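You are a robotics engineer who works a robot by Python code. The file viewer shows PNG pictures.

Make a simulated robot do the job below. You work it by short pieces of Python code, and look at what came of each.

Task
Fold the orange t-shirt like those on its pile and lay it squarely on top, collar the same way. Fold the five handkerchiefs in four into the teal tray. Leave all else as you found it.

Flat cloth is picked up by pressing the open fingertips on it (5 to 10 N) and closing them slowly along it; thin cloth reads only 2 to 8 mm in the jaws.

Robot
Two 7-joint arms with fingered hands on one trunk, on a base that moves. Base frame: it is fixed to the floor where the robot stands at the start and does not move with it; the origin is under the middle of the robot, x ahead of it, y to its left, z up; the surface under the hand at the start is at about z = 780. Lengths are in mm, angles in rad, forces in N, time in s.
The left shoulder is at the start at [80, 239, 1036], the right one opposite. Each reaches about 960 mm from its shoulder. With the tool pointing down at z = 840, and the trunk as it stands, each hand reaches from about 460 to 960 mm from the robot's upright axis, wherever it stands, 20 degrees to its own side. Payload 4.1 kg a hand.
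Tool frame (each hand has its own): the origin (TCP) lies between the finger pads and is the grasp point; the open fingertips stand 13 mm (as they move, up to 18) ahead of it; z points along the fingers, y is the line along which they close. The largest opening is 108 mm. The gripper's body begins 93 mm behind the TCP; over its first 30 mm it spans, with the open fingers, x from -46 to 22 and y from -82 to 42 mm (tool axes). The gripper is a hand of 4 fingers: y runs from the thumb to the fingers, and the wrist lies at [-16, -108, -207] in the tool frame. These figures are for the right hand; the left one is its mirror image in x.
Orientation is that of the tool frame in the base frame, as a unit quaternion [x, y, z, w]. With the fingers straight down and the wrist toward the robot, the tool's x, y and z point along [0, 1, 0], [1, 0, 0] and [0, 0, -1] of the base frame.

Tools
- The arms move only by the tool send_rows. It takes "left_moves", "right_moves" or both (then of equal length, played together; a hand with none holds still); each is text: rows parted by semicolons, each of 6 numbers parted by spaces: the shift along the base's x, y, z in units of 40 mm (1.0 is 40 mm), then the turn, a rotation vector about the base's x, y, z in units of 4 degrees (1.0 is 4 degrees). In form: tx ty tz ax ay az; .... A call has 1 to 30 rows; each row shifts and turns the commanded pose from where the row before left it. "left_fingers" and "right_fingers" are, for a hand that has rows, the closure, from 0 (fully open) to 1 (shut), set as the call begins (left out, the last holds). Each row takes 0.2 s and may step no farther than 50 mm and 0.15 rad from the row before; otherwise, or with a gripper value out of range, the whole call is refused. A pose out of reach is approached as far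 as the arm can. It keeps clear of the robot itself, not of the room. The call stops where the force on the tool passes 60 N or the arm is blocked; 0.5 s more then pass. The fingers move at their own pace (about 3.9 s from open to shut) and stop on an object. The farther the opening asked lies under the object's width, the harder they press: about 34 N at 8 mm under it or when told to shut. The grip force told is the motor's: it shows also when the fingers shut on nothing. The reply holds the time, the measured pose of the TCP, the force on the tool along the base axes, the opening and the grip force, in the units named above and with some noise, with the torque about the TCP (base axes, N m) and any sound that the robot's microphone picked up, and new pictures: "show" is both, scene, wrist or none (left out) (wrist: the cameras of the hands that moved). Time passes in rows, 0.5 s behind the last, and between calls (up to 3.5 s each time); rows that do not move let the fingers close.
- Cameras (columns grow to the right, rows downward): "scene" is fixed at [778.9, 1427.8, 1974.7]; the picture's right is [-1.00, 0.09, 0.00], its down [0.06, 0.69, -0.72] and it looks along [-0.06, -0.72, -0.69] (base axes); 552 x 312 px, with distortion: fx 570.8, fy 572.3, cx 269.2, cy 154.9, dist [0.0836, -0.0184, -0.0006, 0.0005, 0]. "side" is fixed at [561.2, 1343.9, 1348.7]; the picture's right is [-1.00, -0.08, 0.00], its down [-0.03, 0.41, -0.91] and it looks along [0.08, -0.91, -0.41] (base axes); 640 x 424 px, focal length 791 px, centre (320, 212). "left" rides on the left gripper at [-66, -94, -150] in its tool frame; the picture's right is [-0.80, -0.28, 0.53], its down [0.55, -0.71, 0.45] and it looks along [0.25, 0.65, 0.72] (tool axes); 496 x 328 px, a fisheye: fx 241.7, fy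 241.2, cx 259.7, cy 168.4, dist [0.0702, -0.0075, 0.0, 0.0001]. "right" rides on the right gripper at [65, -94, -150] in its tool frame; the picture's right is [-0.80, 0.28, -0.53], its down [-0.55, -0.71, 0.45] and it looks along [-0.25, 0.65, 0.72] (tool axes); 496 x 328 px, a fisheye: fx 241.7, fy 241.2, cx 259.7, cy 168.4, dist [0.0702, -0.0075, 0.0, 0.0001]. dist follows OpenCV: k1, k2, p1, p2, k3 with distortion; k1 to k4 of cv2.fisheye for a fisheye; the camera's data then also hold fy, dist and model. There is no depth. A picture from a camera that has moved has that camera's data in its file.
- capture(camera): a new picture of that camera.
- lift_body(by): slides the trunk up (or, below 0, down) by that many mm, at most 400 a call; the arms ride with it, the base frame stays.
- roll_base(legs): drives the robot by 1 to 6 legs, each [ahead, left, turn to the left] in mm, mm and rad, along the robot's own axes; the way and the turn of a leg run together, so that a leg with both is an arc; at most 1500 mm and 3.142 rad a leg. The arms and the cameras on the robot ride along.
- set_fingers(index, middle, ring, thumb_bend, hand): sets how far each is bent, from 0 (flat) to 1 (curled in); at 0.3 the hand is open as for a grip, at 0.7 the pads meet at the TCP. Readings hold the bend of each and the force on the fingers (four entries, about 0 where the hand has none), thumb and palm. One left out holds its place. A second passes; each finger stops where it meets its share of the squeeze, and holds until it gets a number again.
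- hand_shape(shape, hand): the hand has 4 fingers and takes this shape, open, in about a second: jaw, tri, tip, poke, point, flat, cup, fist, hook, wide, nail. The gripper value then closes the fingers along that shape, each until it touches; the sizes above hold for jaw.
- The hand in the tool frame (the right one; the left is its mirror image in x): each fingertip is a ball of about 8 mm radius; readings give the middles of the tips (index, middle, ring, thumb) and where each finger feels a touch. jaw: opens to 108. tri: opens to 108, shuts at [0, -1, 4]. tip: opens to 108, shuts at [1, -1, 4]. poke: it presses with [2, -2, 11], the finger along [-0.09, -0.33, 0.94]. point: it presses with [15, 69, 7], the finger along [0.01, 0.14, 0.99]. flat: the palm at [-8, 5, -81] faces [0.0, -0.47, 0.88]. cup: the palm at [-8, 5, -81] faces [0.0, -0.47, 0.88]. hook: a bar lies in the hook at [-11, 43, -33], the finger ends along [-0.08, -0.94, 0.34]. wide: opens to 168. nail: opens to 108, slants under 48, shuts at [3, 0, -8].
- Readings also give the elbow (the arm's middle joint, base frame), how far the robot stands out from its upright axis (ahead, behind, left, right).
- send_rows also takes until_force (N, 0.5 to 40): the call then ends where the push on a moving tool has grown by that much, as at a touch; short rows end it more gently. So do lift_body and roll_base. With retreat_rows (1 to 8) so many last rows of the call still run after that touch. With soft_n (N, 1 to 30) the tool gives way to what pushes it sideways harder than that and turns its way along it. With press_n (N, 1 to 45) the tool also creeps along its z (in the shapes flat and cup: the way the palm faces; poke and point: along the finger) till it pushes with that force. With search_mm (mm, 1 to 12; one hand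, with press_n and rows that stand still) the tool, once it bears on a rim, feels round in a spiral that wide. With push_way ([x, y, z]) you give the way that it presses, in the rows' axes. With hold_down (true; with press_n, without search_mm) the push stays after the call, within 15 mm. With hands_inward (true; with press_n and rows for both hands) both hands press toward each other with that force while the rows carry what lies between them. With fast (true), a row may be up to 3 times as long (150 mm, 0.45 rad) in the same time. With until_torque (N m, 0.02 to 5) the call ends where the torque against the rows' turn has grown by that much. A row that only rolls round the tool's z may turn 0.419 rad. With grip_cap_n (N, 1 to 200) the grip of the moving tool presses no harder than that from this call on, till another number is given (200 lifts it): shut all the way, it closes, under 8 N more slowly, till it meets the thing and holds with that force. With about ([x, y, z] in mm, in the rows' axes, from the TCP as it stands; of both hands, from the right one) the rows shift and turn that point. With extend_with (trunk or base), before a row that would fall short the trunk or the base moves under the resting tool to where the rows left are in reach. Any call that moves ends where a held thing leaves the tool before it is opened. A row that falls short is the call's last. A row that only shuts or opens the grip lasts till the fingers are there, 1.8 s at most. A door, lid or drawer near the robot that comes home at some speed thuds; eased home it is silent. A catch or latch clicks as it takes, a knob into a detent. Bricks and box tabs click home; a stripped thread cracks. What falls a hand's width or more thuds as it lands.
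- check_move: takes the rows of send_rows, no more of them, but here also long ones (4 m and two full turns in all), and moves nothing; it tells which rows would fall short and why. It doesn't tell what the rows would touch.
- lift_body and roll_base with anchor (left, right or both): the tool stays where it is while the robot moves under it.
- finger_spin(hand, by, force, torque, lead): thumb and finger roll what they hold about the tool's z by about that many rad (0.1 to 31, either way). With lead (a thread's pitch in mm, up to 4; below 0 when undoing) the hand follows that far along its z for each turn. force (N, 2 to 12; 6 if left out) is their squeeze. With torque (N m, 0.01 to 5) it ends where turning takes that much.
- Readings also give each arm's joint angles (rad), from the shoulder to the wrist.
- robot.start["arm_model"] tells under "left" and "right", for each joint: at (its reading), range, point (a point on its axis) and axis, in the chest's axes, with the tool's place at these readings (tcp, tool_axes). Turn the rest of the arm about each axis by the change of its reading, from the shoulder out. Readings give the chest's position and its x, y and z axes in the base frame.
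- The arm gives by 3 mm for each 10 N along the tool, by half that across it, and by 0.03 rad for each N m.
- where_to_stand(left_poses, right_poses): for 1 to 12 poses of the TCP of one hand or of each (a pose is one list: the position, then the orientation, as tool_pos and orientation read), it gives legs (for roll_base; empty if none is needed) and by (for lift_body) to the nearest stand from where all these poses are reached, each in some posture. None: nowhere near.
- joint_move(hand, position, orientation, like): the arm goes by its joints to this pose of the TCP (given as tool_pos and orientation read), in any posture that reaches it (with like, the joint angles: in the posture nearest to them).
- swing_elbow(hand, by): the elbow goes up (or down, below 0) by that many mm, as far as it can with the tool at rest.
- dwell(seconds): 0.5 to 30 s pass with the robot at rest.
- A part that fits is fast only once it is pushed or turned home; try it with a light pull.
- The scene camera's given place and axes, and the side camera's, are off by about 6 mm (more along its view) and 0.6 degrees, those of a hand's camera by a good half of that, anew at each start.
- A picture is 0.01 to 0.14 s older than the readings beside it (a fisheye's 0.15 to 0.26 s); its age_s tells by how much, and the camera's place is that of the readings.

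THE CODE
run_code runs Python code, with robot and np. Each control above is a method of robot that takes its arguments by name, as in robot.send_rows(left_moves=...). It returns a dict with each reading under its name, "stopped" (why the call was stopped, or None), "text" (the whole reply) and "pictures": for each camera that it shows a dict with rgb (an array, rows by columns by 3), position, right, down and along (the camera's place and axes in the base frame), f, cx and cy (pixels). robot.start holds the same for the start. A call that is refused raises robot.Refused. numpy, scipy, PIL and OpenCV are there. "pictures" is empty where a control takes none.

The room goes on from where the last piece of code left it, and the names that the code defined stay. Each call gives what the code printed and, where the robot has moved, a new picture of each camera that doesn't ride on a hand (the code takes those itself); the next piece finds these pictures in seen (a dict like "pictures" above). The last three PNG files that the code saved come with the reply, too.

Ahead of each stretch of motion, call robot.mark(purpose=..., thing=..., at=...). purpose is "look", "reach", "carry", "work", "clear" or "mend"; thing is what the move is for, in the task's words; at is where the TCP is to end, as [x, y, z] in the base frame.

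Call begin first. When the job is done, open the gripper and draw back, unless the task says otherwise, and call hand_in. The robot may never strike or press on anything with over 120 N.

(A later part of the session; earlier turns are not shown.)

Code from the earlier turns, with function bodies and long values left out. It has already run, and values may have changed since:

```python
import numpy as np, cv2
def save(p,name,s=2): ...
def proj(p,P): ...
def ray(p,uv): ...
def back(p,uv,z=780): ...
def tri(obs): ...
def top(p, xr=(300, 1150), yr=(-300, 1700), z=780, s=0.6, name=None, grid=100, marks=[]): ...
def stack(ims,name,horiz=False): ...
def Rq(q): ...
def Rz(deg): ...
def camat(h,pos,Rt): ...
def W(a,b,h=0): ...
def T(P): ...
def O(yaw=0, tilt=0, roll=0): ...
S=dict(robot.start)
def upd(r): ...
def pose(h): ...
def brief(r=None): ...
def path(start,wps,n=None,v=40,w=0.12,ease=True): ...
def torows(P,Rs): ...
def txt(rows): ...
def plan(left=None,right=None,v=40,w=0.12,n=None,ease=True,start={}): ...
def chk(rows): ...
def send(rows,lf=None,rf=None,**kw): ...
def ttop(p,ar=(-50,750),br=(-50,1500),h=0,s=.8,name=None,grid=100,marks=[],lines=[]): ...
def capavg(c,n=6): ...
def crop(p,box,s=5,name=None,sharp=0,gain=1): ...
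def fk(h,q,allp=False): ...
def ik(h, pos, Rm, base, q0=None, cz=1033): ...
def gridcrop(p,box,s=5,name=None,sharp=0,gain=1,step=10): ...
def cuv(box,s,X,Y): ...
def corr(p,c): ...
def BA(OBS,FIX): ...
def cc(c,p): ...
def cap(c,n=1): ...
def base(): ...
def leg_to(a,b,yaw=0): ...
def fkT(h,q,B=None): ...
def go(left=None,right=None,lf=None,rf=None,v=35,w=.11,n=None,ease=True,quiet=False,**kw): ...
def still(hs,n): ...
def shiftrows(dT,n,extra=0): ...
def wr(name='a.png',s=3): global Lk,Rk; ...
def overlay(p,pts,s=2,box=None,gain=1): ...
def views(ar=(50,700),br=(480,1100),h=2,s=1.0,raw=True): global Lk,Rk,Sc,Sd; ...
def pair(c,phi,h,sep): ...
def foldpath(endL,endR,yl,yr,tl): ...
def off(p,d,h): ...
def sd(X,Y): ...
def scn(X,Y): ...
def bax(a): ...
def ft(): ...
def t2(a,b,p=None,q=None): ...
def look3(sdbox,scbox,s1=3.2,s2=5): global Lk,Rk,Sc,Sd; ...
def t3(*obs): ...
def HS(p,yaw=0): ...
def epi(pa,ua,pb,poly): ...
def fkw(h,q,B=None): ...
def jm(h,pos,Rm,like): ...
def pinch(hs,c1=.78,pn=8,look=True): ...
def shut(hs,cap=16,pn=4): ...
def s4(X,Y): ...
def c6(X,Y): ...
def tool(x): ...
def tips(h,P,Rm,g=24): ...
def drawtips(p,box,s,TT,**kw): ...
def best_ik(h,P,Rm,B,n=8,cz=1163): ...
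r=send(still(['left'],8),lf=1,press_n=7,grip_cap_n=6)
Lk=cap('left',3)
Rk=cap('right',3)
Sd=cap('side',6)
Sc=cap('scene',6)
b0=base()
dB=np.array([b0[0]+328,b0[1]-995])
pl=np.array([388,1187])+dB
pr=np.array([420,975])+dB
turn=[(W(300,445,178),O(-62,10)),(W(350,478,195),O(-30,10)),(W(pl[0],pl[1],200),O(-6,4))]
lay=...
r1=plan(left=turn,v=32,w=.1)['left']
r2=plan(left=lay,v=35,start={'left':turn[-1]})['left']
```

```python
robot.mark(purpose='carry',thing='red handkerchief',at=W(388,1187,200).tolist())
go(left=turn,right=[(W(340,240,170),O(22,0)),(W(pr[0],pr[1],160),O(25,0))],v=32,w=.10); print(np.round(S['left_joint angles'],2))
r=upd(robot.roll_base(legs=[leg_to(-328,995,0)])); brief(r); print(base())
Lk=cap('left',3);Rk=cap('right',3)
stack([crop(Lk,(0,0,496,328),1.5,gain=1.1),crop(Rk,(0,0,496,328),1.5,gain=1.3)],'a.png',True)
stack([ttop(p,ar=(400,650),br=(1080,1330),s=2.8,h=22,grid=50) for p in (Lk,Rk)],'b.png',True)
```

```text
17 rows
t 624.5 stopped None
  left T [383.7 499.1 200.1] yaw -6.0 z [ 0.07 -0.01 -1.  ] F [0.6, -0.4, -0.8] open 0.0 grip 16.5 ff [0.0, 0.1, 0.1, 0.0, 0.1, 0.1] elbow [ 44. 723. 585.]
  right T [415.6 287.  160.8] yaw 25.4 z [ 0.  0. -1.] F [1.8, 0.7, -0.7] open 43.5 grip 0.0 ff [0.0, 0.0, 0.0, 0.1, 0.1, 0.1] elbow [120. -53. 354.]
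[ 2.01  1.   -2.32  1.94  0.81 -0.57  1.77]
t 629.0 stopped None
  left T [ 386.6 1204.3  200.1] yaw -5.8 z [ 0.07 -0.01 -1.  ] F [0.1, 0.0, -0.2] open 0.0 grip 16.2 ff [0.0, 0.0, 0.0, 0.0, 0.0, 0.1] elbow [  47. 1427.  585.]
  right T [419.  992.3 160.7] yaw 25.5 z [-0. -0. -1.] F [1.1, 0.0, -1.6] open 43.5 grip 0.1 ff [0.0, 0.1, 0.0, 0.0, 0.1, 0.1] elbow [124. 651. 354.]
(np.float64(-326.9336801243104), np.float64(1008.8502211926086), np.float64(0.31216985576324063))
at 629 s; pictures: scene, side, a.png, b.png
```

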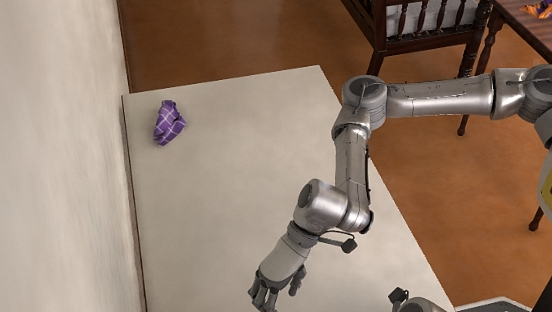

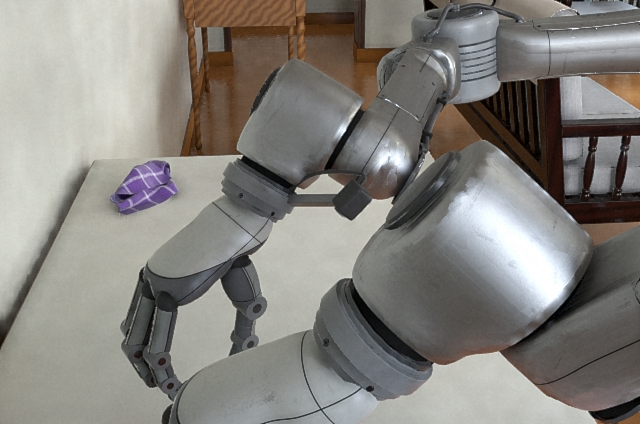

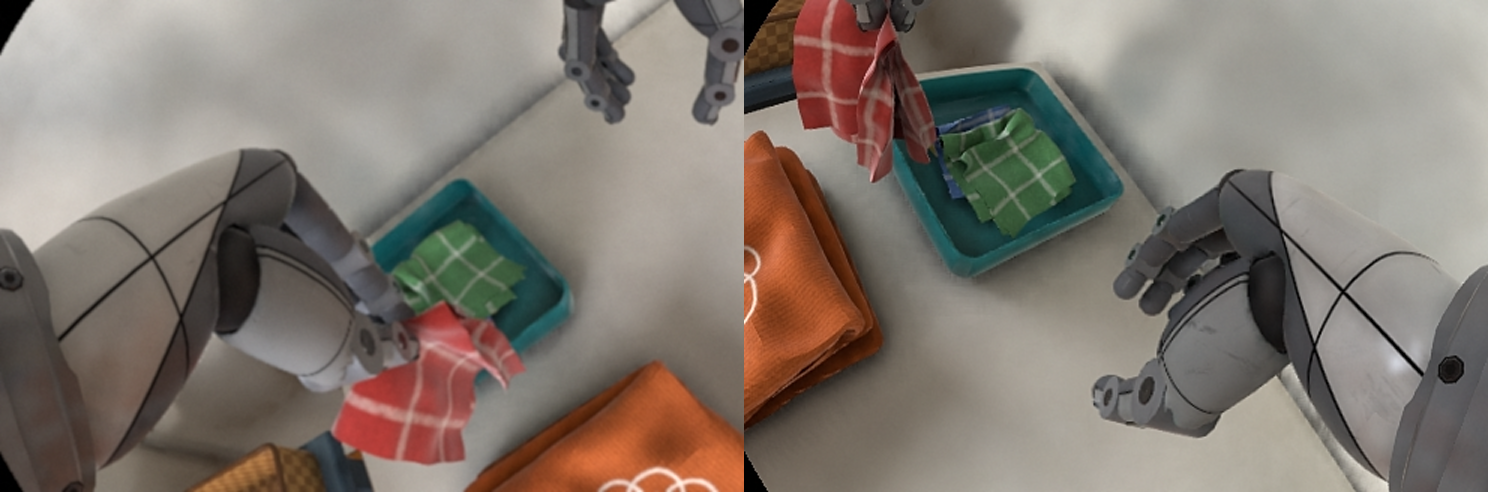

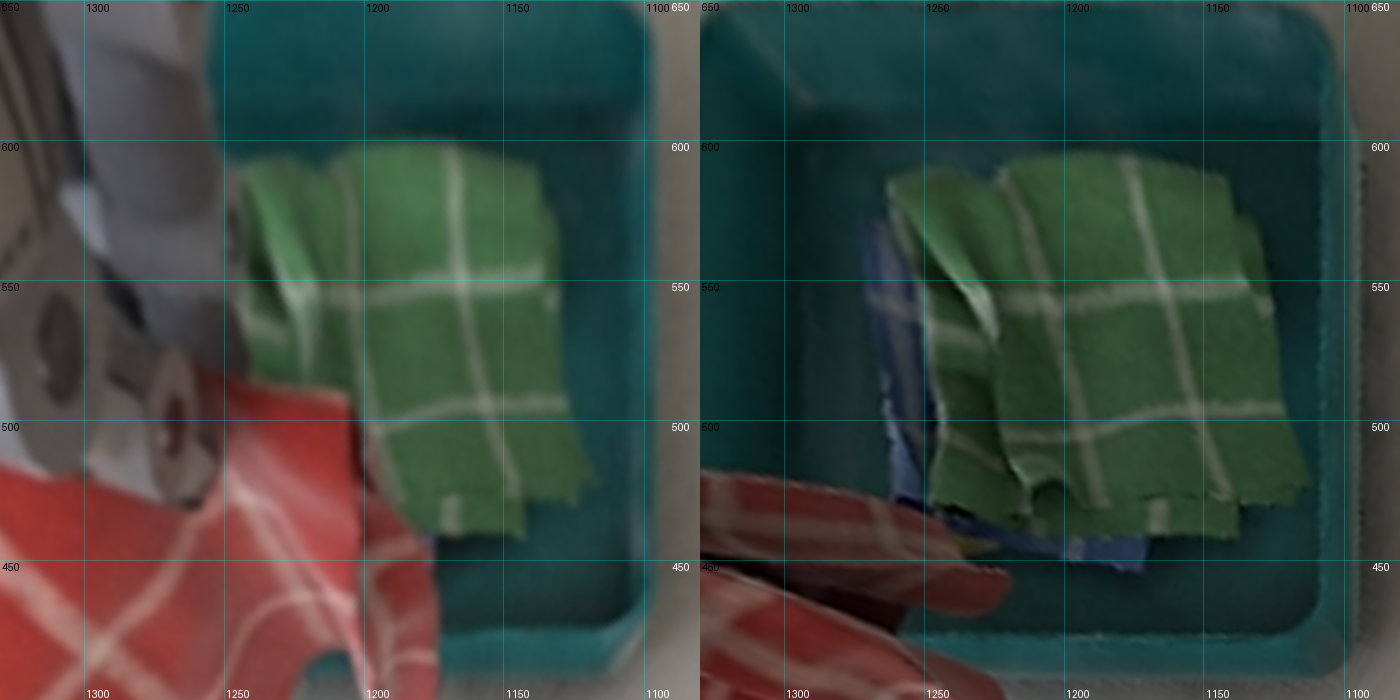

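```python
robot.mark(purpose='carry',thing='red handkerchief',at=W(550,1185,52).tolist())
go(left=[(W(a,1185,h),O(-8,t)) for a,h,t in [(415,165,2),(448,134,0),(478,110,0),(514,83,0),(550,52,-2)]],v=22)
Lk=cap('left',3);Rk=cap('right',4)
stack([gridcrop(Lk,(150,120,400,328),3,sharp=.5,gain=1.3),gridcrop(Rk,(75,20,265,200),4,sharp=.5,gain=1.6)],'a.png',True)
```

```text
12 rows
t 632.7 stopped None
  left T [ 550.3 1184.9   52.1] yaw -7.9 z [-0.03  0.01 -1.  ] F [0.8, 0.7, -1.2] open 0.0 grip 16.2 ff [0.0, 0.0, 0.0, 0.1, 0.1, 0.0] elbow [ 142. 1304.  400.]
  right T [419.  991.9 160.8] yaw 25.5 z [-0.  0. -1.] F [2.8, -1.1, -0.9] open 43.5 grip 0.0 ff [0.0, 0.0, 0.1, 0.0, 0.0, 0.0] elbow [124. 651. 354.]
at 633 s; pictures: scene, side, a.png
```

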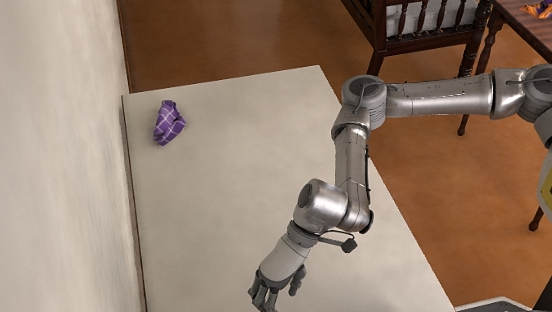

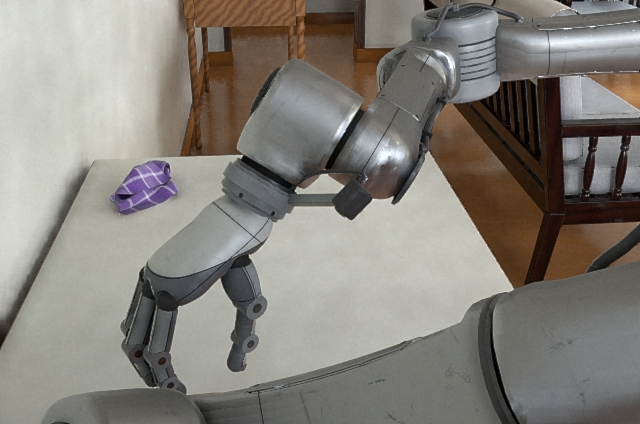

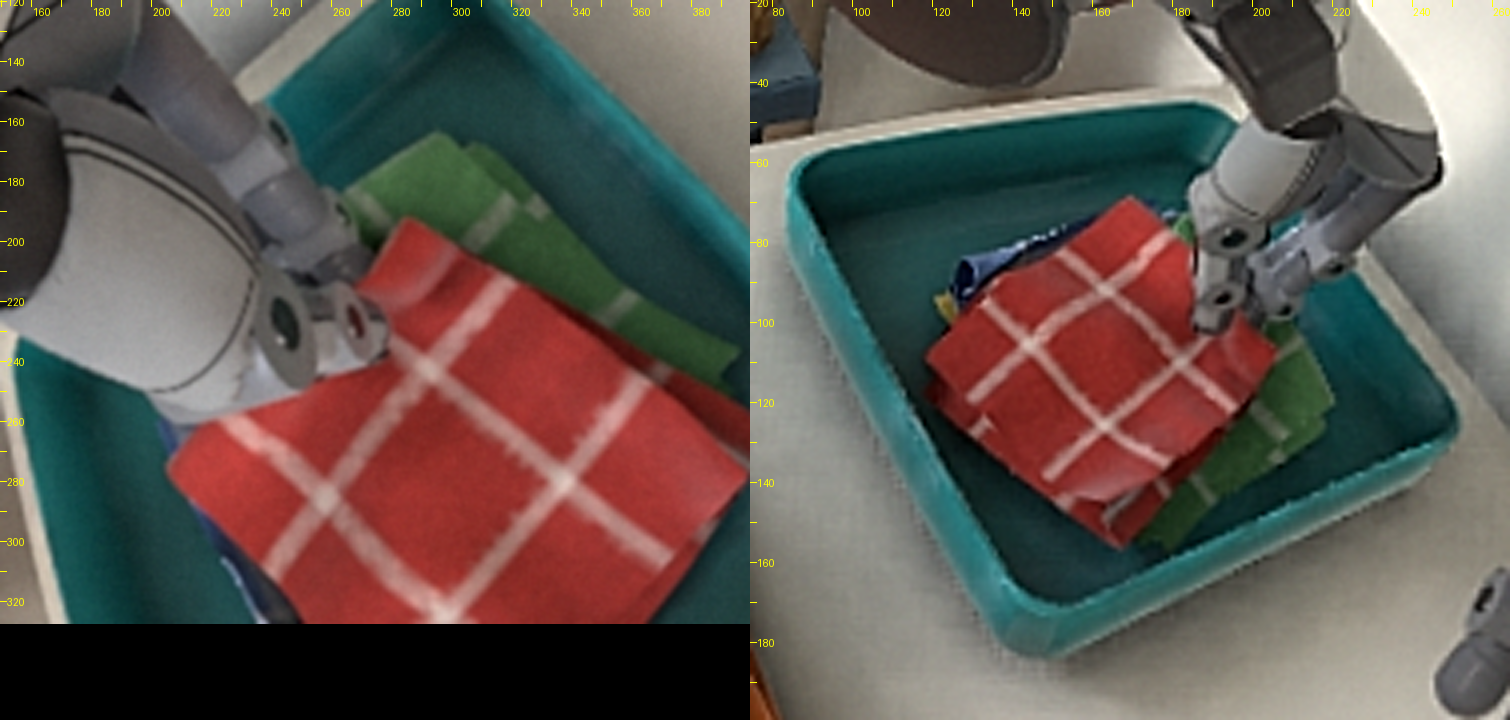

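```python
go(left=[(W(561,1181,51),O(-17,0))],n=3)
robot.mark(purpose='clear',thing='red handkerchief',at=W(510,1215,135).tolist())
go(left=[(W(576,1177,52),O(-17,2))],lf=.72,n=7,ease=False)
go(left=[(W(577,1178,92),O(-15,2)),(W(505,1212,135),O(-10,0))],v=28,lf=.6)
Lk=cap('left',3);Rk=cap('right',4)
stack([gridcrop(Lk,(230,120,430,328),3.6,sharp=.6,gain=1.3),gridcrop(Rk,(112,55,227,165),6.8,sharp=.7,gain=1.8)],'a.png',True)
stack([ttop(p,ar=(400,650),br=(1080,1330),s=2.8,h=35,grid=50) for p in (Lk,Rk)],'b.png',True)
```

```text
3 rows
t 633.8 stopped None
  left T [ 561.1 1181.5   50.5] yaw -16.9 z [-0.   -0.01 -1.  ] F [-0.4, 0.3, -0.9] open 0.0 grip 15.8 ff [0.1, 0.1, 0.0, 0.1, 0.2, 0.0] elbow [ 141. 1304.  376.]
  right T [419.2 991.9 160.6] yaw 25.5 z [-0.  0. -1.] F [3.2, -1.3, -0.8] open 43.5 grip 0.1 ff [0.0, 0.1, 0.0, 0.1, 0.1, 0.1] elbow [124. 651. 354.]
7 rows
t 636.4 stopped None
  left T [ 575.5 1177.    52.8] yaw -17.4 z [ 0.04 -0.01 -1.  ] F [-0.6, 0.3, -1.6] open 32.2 grip 0.0 ff [0.0, 0.1, 0.1, 0.1, 0.0, 0.0] elbow [ 142. 1289.  364.]
  right T [419.  991.9 160.8] yaw 25.5 z [-0.  0. -1.] F [2.9, -1.3, -1.2] open 43.5 grip 0.1 ff [0.0, 0.0, 0.1, 0.0, 0.0, 0.0] elbow [124. 651. 354.]
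6 rows
t 638.6 stopped None
  left T [ 504.6 1211.7  134.5] yaw -9.9 z [ 0. -0. -1.] F [0.0, -0.3, 0.4] open 42.0 grip 0.1 ff [0.0, 0.0, 0.1, 0.1, 0.1, 0.0] elbow [ 112. 1374.  495.]
  right T [419.2 992.2 160.6] yaw 25.5 z [-0. -0. -1.] F [2.4, -2.3, -2.3] open 43.5 grip 0.0 ff [0.0, 0.0, 0.0, 0.0, 0.1, 0.1] elbow [124. 651. 354.]
at 639 s; pictures: scene, side, a.png, b.png
```

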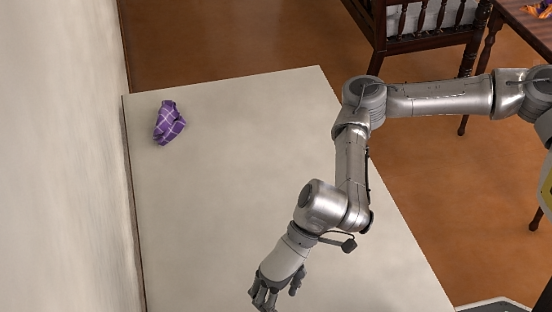

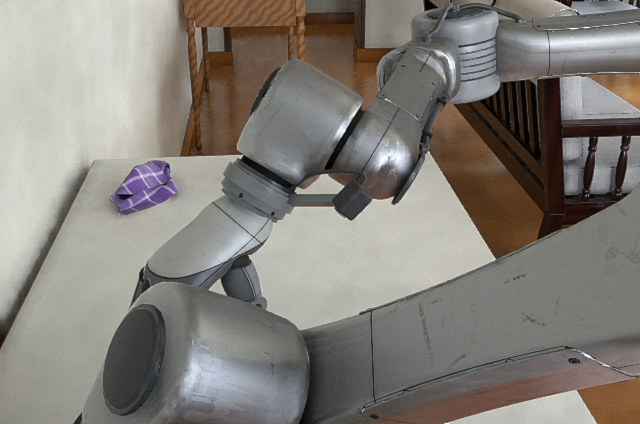

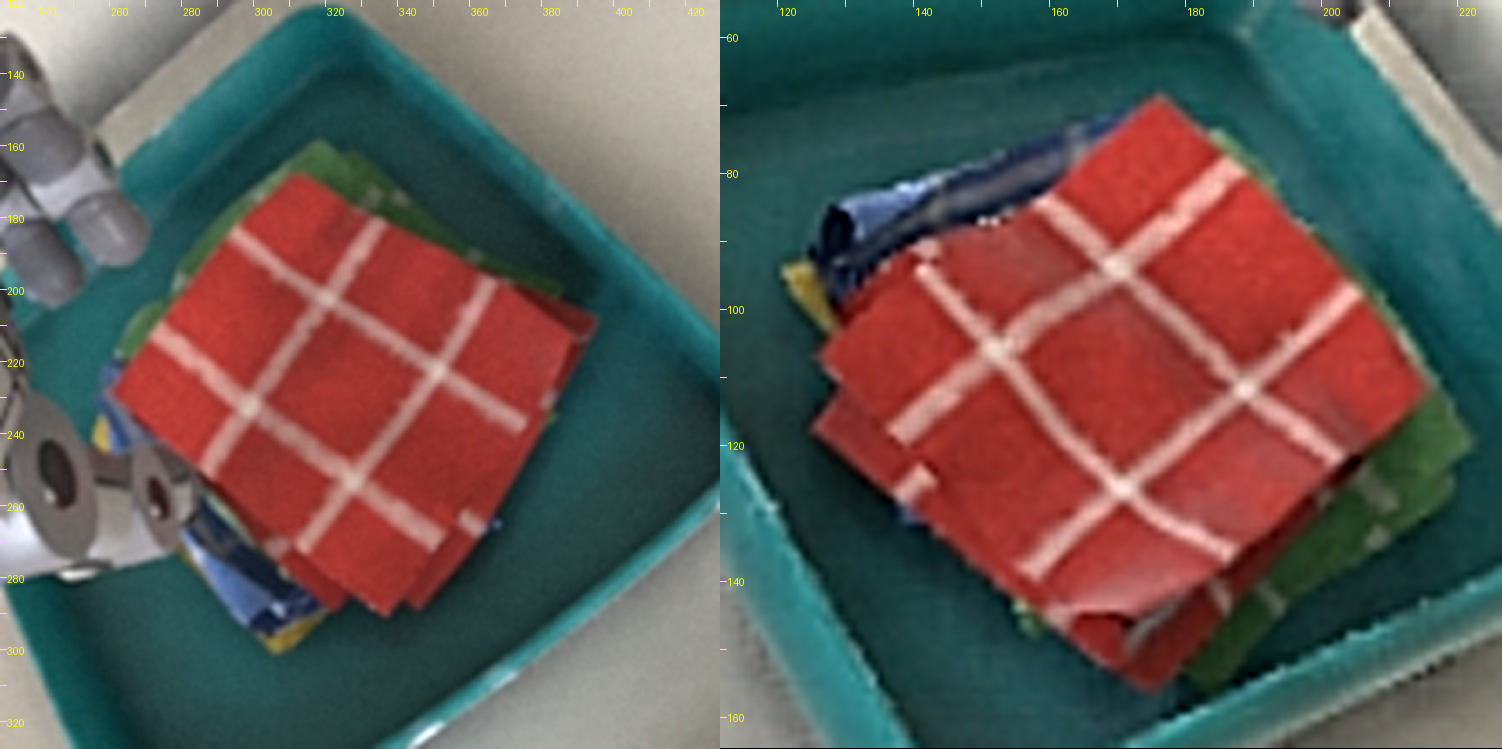

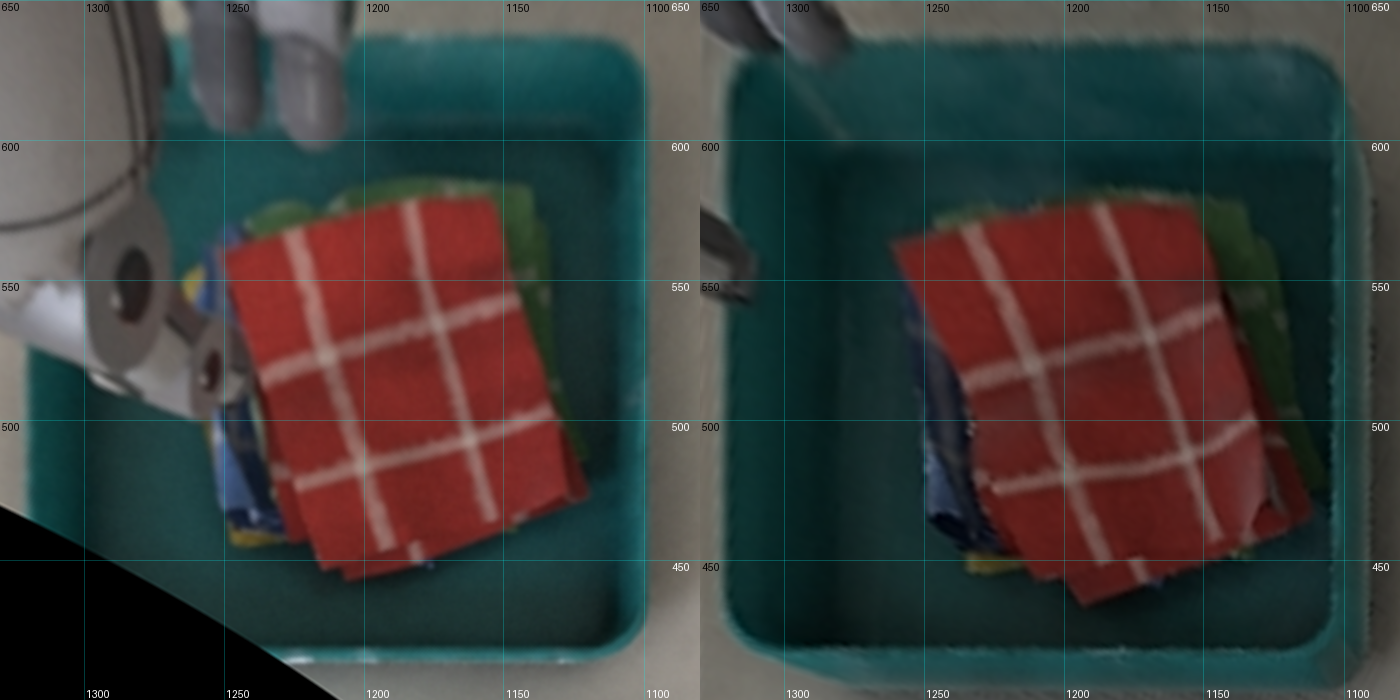

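```python
for n,a,b in [('A',(320,202),(188.5,111.5)),('B',(351,222),(170.5,126)),('C',(328,253),(152,105.5)),('D',(299,232),(170,93.5)),('FL',(260,228),(176,68.5)),('FR',(313,167),(215,110)),('NL',(336,291),(126,106.5)),('NR',(395,209),(175,156))]:
    print(n,t2(a,b))
Sd=cap('side',10);Sc=cap('scene',10)
stack([gridcrop(Sd,(100,150,190,222),8,sharp=.7,gain=1.2),gridcrop(Sc,(143,92,195,152),11,sharp=.7,gain=1.3)],'b.png',True)
```

```text
A ([538.2, 1174.6, 26.3], 1.5)
B ([496.5, 1162.4, 22.8], 1.3)
C ([483.3, 1201.1, 31.6], 0.9)
D ([523.7, 1214.0, 31.6], 0.9)
FL ([546.7, 1244.4, 53.9], 1.6)
FR ([571.4, 1153.5, 42.6], 1.1)
NL ([448.4, 1217.7, 24.8], 0.1)
NR ([476.7, 1117.7, 17.8], 0.8)
at 639 s; pictures: b.png
```

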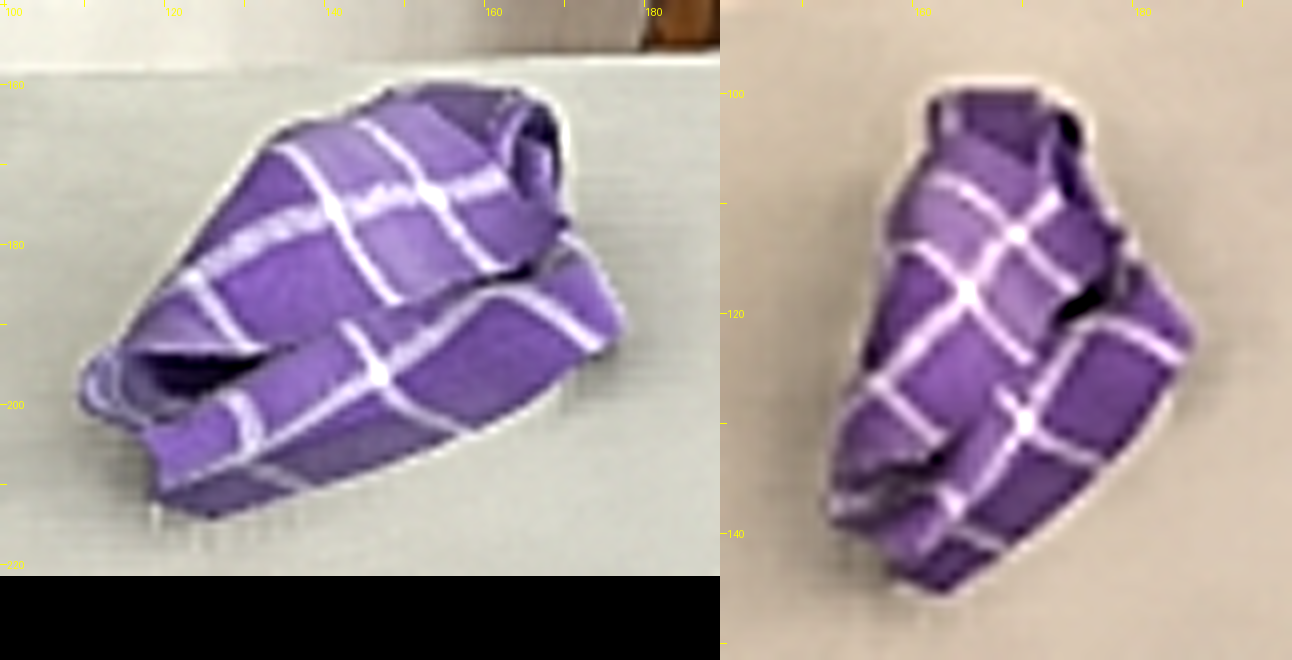

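```python
robot.mark(purpose='reach',thing='purple handkerchief',at=W(545,310,125).tolist())
b0=base(); dB=np.array([b0[0]+330,b0[1]-270])
go(left=[(W(520,1130,140),O(-15,5)),(W(545+dB[0],310+dB[1],125),O(-22,12))],right=[(W(535+dB[0],95+dB[1],135),O(12,12))],lf=.72,rf=.72,v=42)
r=upd(robot.roll_base(legs=[leg_to(-330,270,0)])); brief(r); print(base())
Lk=cap('left',8);Rk=cap('right',8);Sd=cap('side',6);Sc=cap('scene',6)
stack([crop(Lk,(0,0,496,328),1.5,gain=1.1),crop(Rk,(0,0,496,328),1.5,gain=1.3)],'a.png',True)
```

```text
6 rows
t 640.9 stopped None
  left T [ 548.6 1048.8  124.5] yaw -21.8 z [ 0.19 -0.08 -0.98] F [0.2, 0.3, -0.7] open 31.5 grip 0.0 ff [0.0, 0.0, 0.1, 0.0, 0.1, 0.0] elbow [ 142. 1295.  430.]
  right T [538.2 834.5 134.8] yaw 12.0 z [ 0.2   0.05 -0.98] F [2.9, 0.3, 0.6] open 27.8 grip 0.1 ff [0.0, 0.1, 0.0, 0.0, 0.0, 0.0] elbow [100. 607. 318.]
t 645.1 stopped None
  left T [549.2 304.8 124.4] yaw -21.3 z [ 0.19 -0.08 -0.98] F [-0.6, -0.6, -0.9] open 31.5 grip 0.0 ff [0.0, 0.1, 0.0, 0.0, 0.0, 0.1] elbow [140. 547. 430.]
  right T [540.7  90.4 135.2] yaw 12.5 z [ 0.2   0.04 -0.98] F [3.0, 0.1, -1.1] open 27.8 grip 0.1 ff [0.0, 0.0, 0.0, 0.0, 0.1, 0.0] elbow [ 104. -142.  318.]
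(np.float64(-327.1974942414104), np.float64(255.95063930793805), np.float64(0.5413529738155702))
at 645 s; pictures: scene, side, a.png
```

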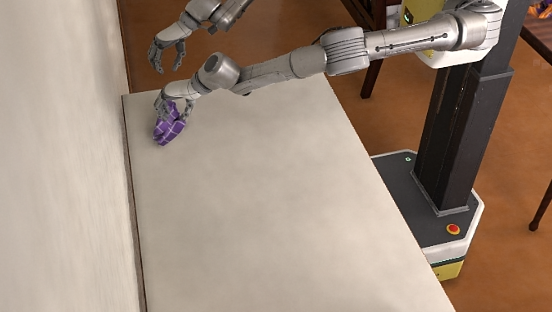

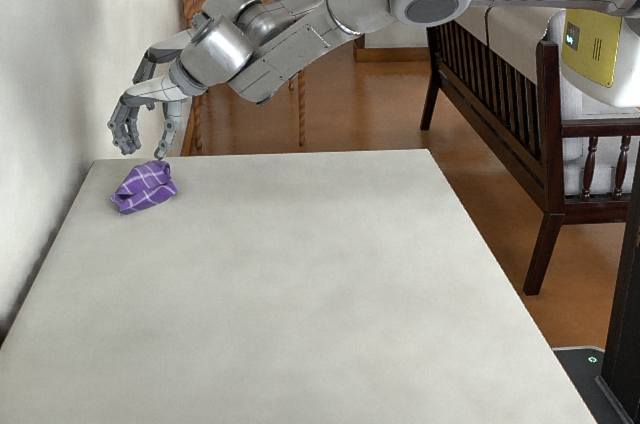

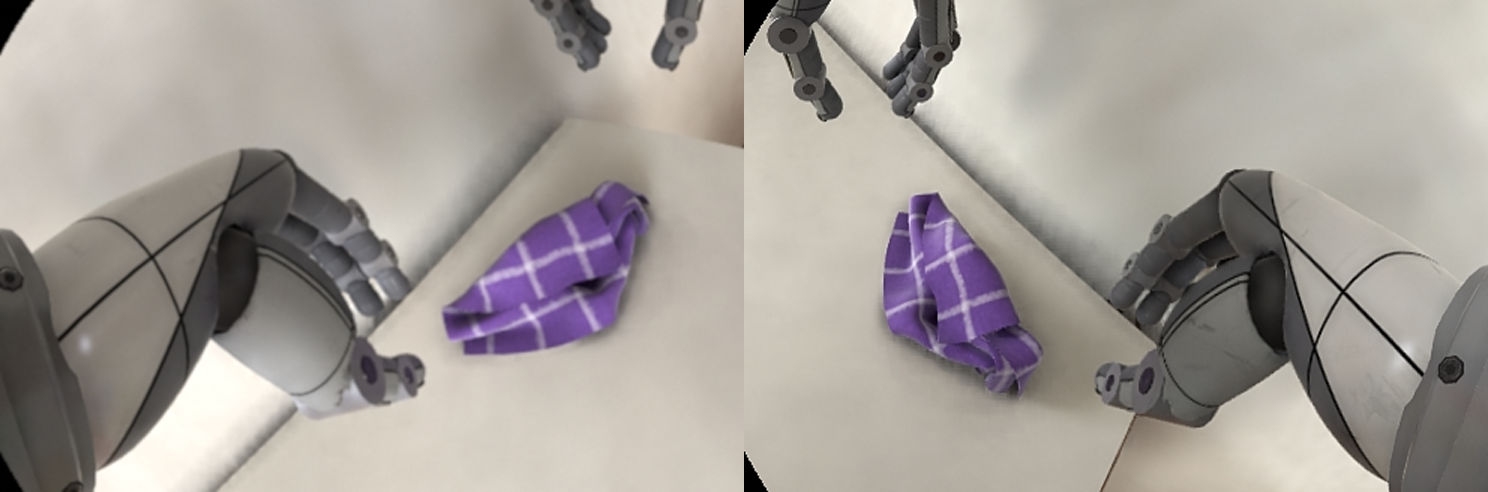

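```python
Lk=cap('left',12);Rk=cap('right',12);Sd=cap('side',10);Sc=cap('scene',6)
gridcrop(Lk,(285,110,445,245),8,'a.png',sharp=.9,gain=1.35)
gridcrop(Rk,(80,120,210,275),7,'b.png',sharp=.9,gain=1.6)
gridcrop(Sd,(100,150,190,222),12,'c.png',sharp=.9,gain=1.3);
```

```text
at 645 s; pictures: a.png, b.png, c.png
```

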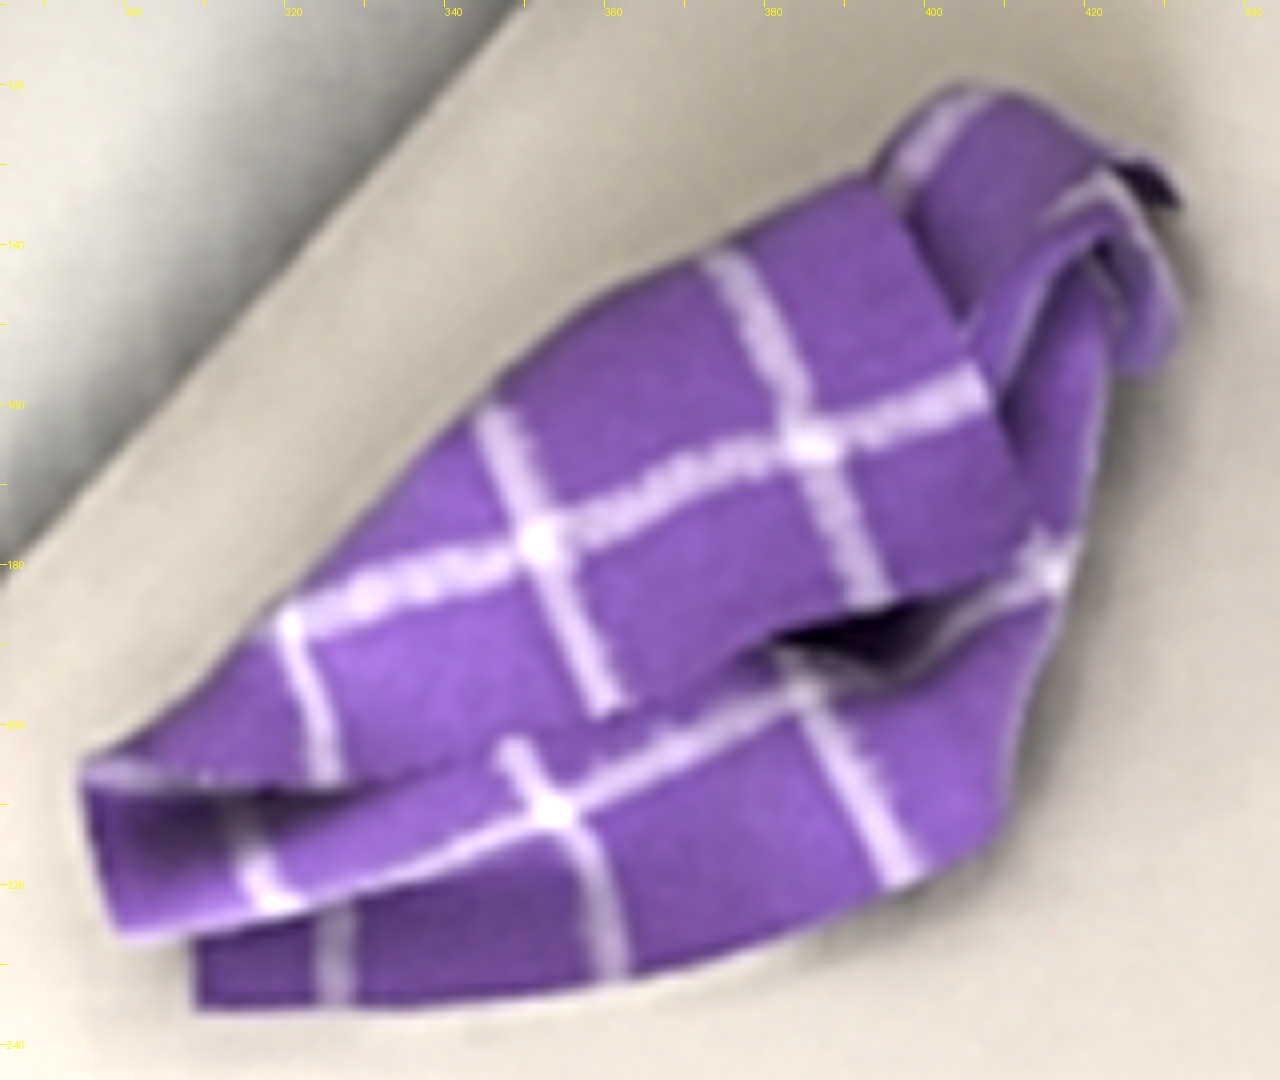

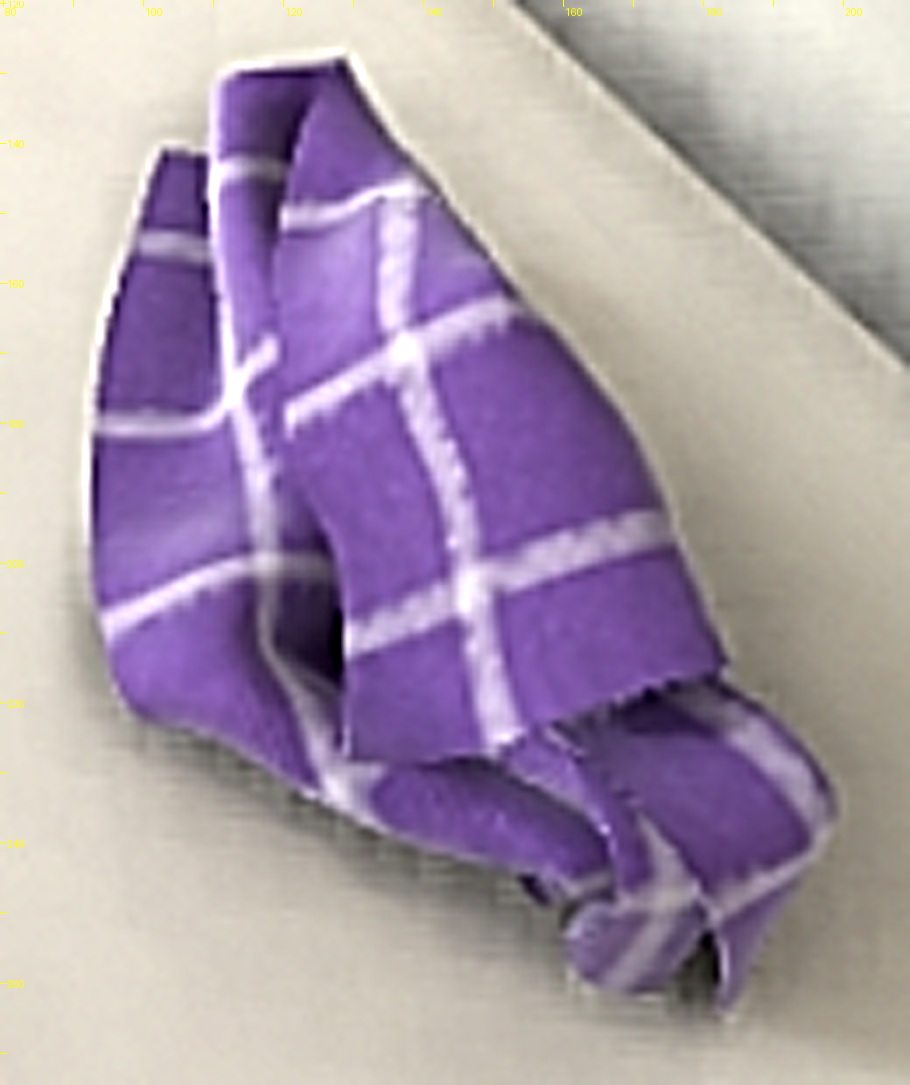

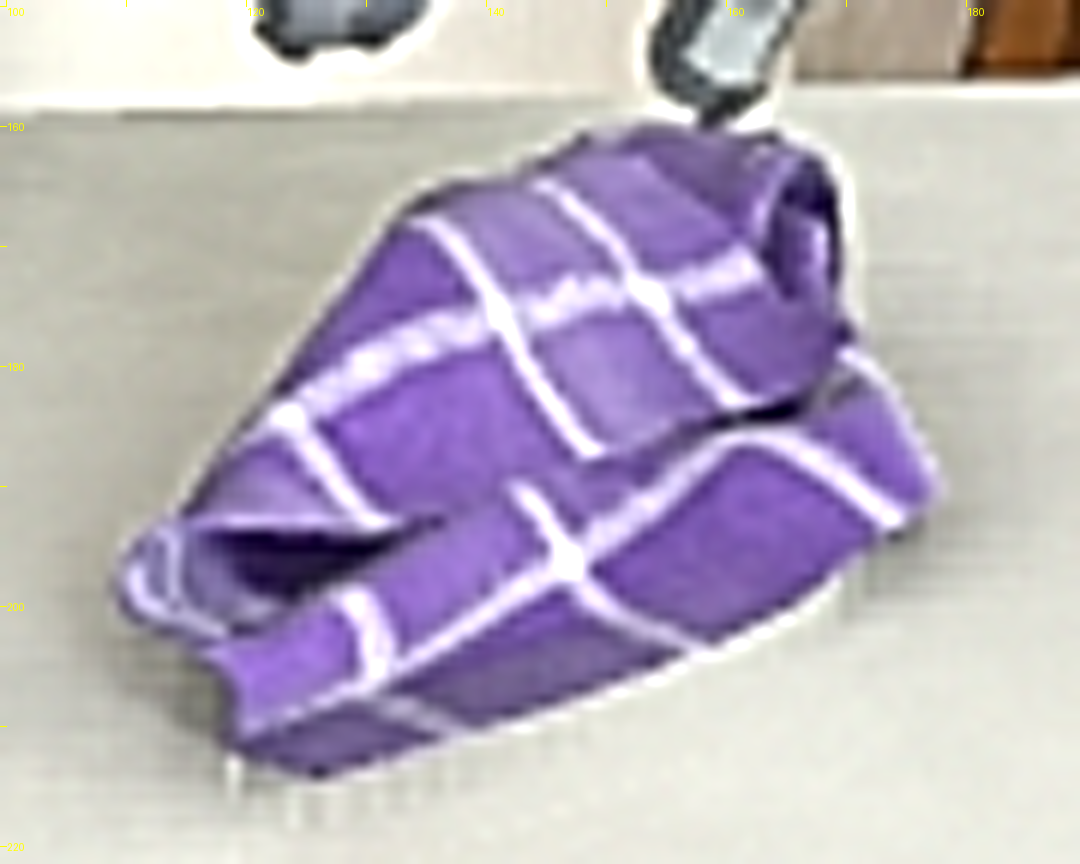

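```python
pts={'P1':[(Lk,(413,179)),(Rk,(128,227.5)),(Sd,(168.5,180))],
'f1':[(Lk,(393.5,184.5)),(Rk,(128.5,211)),(Sd,(161.5,183))],
'f2':[(Lk,(361,198)),(Rk,(119.5,179)),(Sd,(149,187.3))],
'f3':[(Lk,(325,207)),(Rk,(118.5,150.5)),(Sd,(131,193))],
'x11':[(Lk,(386,165)),(Rk,(145.5,204)),(Sd,(153.5,174.3))],
'x21':[(Lk,(351.5,177)),(Rk,(136,170)),(Sd,(141,175.5))],
'x31':[(Lk,(320.5,187)),(Rk,(135.5,147)),(Sd,(123.5,184))],
'g1':[(Lk,(406.5,157.5)),(Rk,(151,226.5)),(Sd,(162,171.7))],
'g far':[(Lk,(393,131)),(Rk,(182.5,214.5))],
'under x':[(Lk,(416,181)),(Rk,(127.5,233)),(Sd,(171,179))],
'ridge x2':[(Lk,(385,196.5)),(Rk,(116,200)),(Sd,(162,186))],
'ridge x3':[(Lk,(353.5,211)),(Rk,(112.5,175.5)),(Sd,(146.7,196.3))],
'P2':[(Lk,(308.5,235.5)),(Rk,(101,141)),(Sd,(126,214.3))],
'P2 s1':[(Lk,(326,235)),(Rk,(98,154)),(Sd,(138,210))],
'P2 s2':[(Lk,(360.5,232)),(Rk,(91.5,180)),(Sd,(158,204))],
'P2 s3':[(Lk,(397.5,220)),(Rk,(93,209)),(Sd,(174.5,193))],
'ridge end':[(Lk,(299.5,226.5)),(Rk,(109.5,130)),(Sd,(119.5,210.5))],
'bend':[(Lk,(294.5,206)),(Rk,(128.5,127.5)),(Sd,(112,194))],
'tube':[(Lk,(422,132)),(Rk,(175,247)),(Sd,(165,161.5))],
'P3':[(Lk,(432,136)),(Rk,(183,264))],
}
PT={}
for n,o in pts.items(): PT[n]=np.array(t3(*o)[0]); print(n,t3(*o))
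```

```text
P1 ([527.7, 173.2, 14.8], [1.7, 2.4, 2.5])
f1 ([541.5, 187.8, 15.2], [0.9, 1.0, 0.1])
f2 ([559.6, 222.3, 21.6], [0.8, 1.2, 0.4])
f3 ([586.7, 254.0, 24.4], [1.1, 2.0, 0.9])
x11 ([555.6, 177.8, 29.2], [1.4, 1.5, 0.5])
x21 ([572.8, 213.0, 40.9], [1.4, 2.1, 0.7])
x31 ([600.5, 240.4, 36.7], [1.8, 2.4, 0.6])
g1 ([542.3, 156.5, 25.2], [1.5, 2.0, 0.5])
g far ([568.5, 139.6, 42.0], [0.2, 0.2])
under x ([523.5, 171.0, 14.4], [0.7, 2.6, 2.7])
ridge x2 ([539.2, 205.9, 17.1], [1.4, 0.9, 0.5])
ridge x3 ([563.4, 236.1, 9.8], [1.0, 1.3, 0.3])
P2 ([593.2, 291.6, 1.2], [1.7, 1.9, 0.3])
P2 s1 ([574.9, 276.4, 1.6], [1.4, 1.4, 0.1])
P2 s2 ([543.3, 249.9, 0.6], [1.8, 1.6, 0.4])
P2 s3 ([516.2, 217.5, 6.8], [0.9, 1.0, 0.1])
ridge end ([605.1, 292.5, 11.6], [2.6, 2.0, 2.9])
bend ([617.0, 274.4, 32.1], [1.9, 1.7, 0.8])
tube ([539.5, 122.8, 32.9], [2.3, 2.5, 0.3])
P3 ([541.9, 102.7, 6.1], [0.9, 0.9])
at 645 s; pictures: none, as the robot has not moved
```

```python
for yaw,tilt in [(-45,22),(-35,25),(-35,32),(-28,28)]:
    Rg=O(yaw,tilt,0); Pg=W(601,254,31)-3.5*Rg[:,2]
    c=chk(plan(left=[(Pg-Rg[:,2]*45,Rg),(Pg,Rg)])); print(yaw,tilt,c[:200].replace('\n',' | '),[T(t).round().tolist() for t in tips('left',Pg,Rg)])
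```

```text
-45 22 left hand would fall short: row 5, 6 (row 5: joint 3 at its end (1 is at the shoulder); short by 30.0 mm and 0.052 rad; the last pose is in reach with the trunk moved by -200.0 mm; with extend_with th [[611.0, 232.0, 40.0], [624.0, 245.0, 40.0], [636.0, 259.0, 43.0], [587.0, 271.0, 22.0]]
-35 25 left hand would fall short: row 5 (row 5: the arm is stretched; short by 17.0 mm and 0.0 rad; the last pose is in reach with the trunk moved by -50.0 mm; with extend_with the robot looks for a place f [[614.0, 234.0, 41.0], [625.0, 250.0, 41.0], [634.0, 265.0, 44.0], [584.0, 268.0, 21.0]]
-35 32 left hand would fall short: row 6 (row 6: the arm is stretched; short by 8.0 mm and 0.0 rad; the last pose is in reach with the trunk moved by -50.0 mm; with extend_with the robot looks for a place fr [[613.0, 235.0, 43.0], [624.0, 250.0, 43.0], [632.0, 266.0, 46.0], [585.0, 267.0, 19.0]]
-28 28 every row is in reach | left fingertips at the last pose, as now bent (base frame): [[1023.0, 80.0, 823.0], [1029.0, 98.0, 823.0], [1034.0, 115.0, 827.0], [987.0, 102.0, 803.0]] [[616.0, 236.0, 42.0], [625.0, 253.0, 42.0], [632.0, 269.0, 45.0], [583.0, 266.0, 20.0]]
at 645 s; pictures: scene, side
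```

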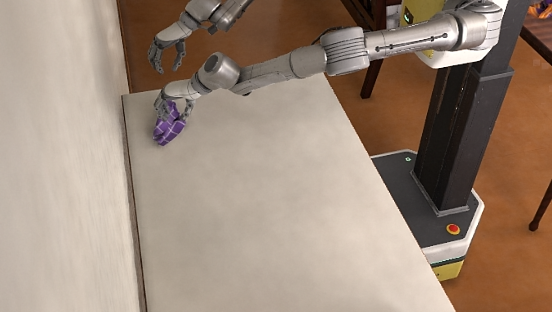

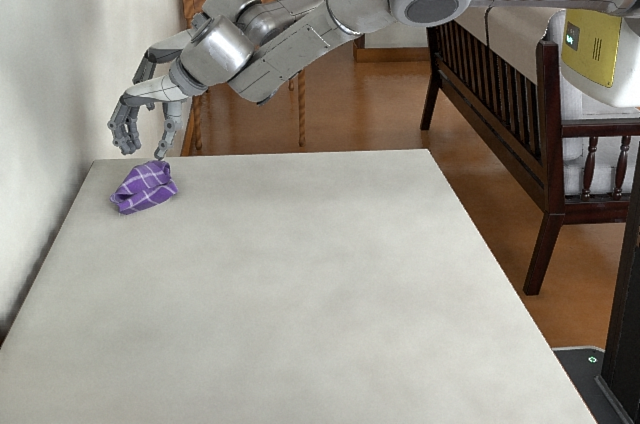

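```python
Rg=O(-31,29,0); th=np.array([2,-24,3.])
def from_thumb(p): return W(*p)-Rg@th
wp=[(from_thumb((556,268,55)),Rg),(from_thumb((565,259,22)),Rg),(from_thumb((574,253,19.5)),Rg)]
P2_=from_thumb((585,245.5,19.5)); print(T(P2_),chk(plan(left=wp+[(P2_,Rg)]))[:200])
robot.mark(purpose='reach',thing='purple handkerchief',at=P2_.tolist())
go(left=wp,right=[(W(500,105,125),O(10,10))],v=22)
Lk=cap('left',4);Rk=cap('right',4);Sd=cap('side',6)
stack([gridcrop(Lk,(190,110,400,300),3.4,sharp=.6,gain=1.3),gridcrop(Rk,(70,70,250,270),3.4,gain=1.5,sharp=.6)],'a.png',True)
gridcrop(Sd,(85,130,190,222),8,'c.png',sharp=.9,gain=1.3);
```

```text
[600.71592491 233.72365283  33.75929001] left hand would fall short: row 5 (row 5: the arm is stretched; short by 9.0 mm and 0.0 rad; the last pose is in reach with the trunk moved by -50.0 mm; with extend_with the robot looks for a place fr
7 rows
t 647.0 stopped None
  left T [592.3 240.2  33.1] yaw -31.0 z [ 0.41 -0.25 -0.88] F [-0.5, -0.4, -1.1] open 31.5 grip 0.1 ff [0.0, 0.0, 0.0, 0.0, 0.0, 0.0] elbow [113. 453. 248.]
  right T [499.8 104.3 124.7] yaw 10.2 z [ 0.17  0.03 -0.98] F [4.6, -0.2, -1.3] open 28.0 grip 0.0 ff [0.1, 0.0, 0.0, 0.1, 0.0, 0.0] elbow [  93. -156.  306.]
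at 647 s; pictures: scene, side, a.png, c.png
```

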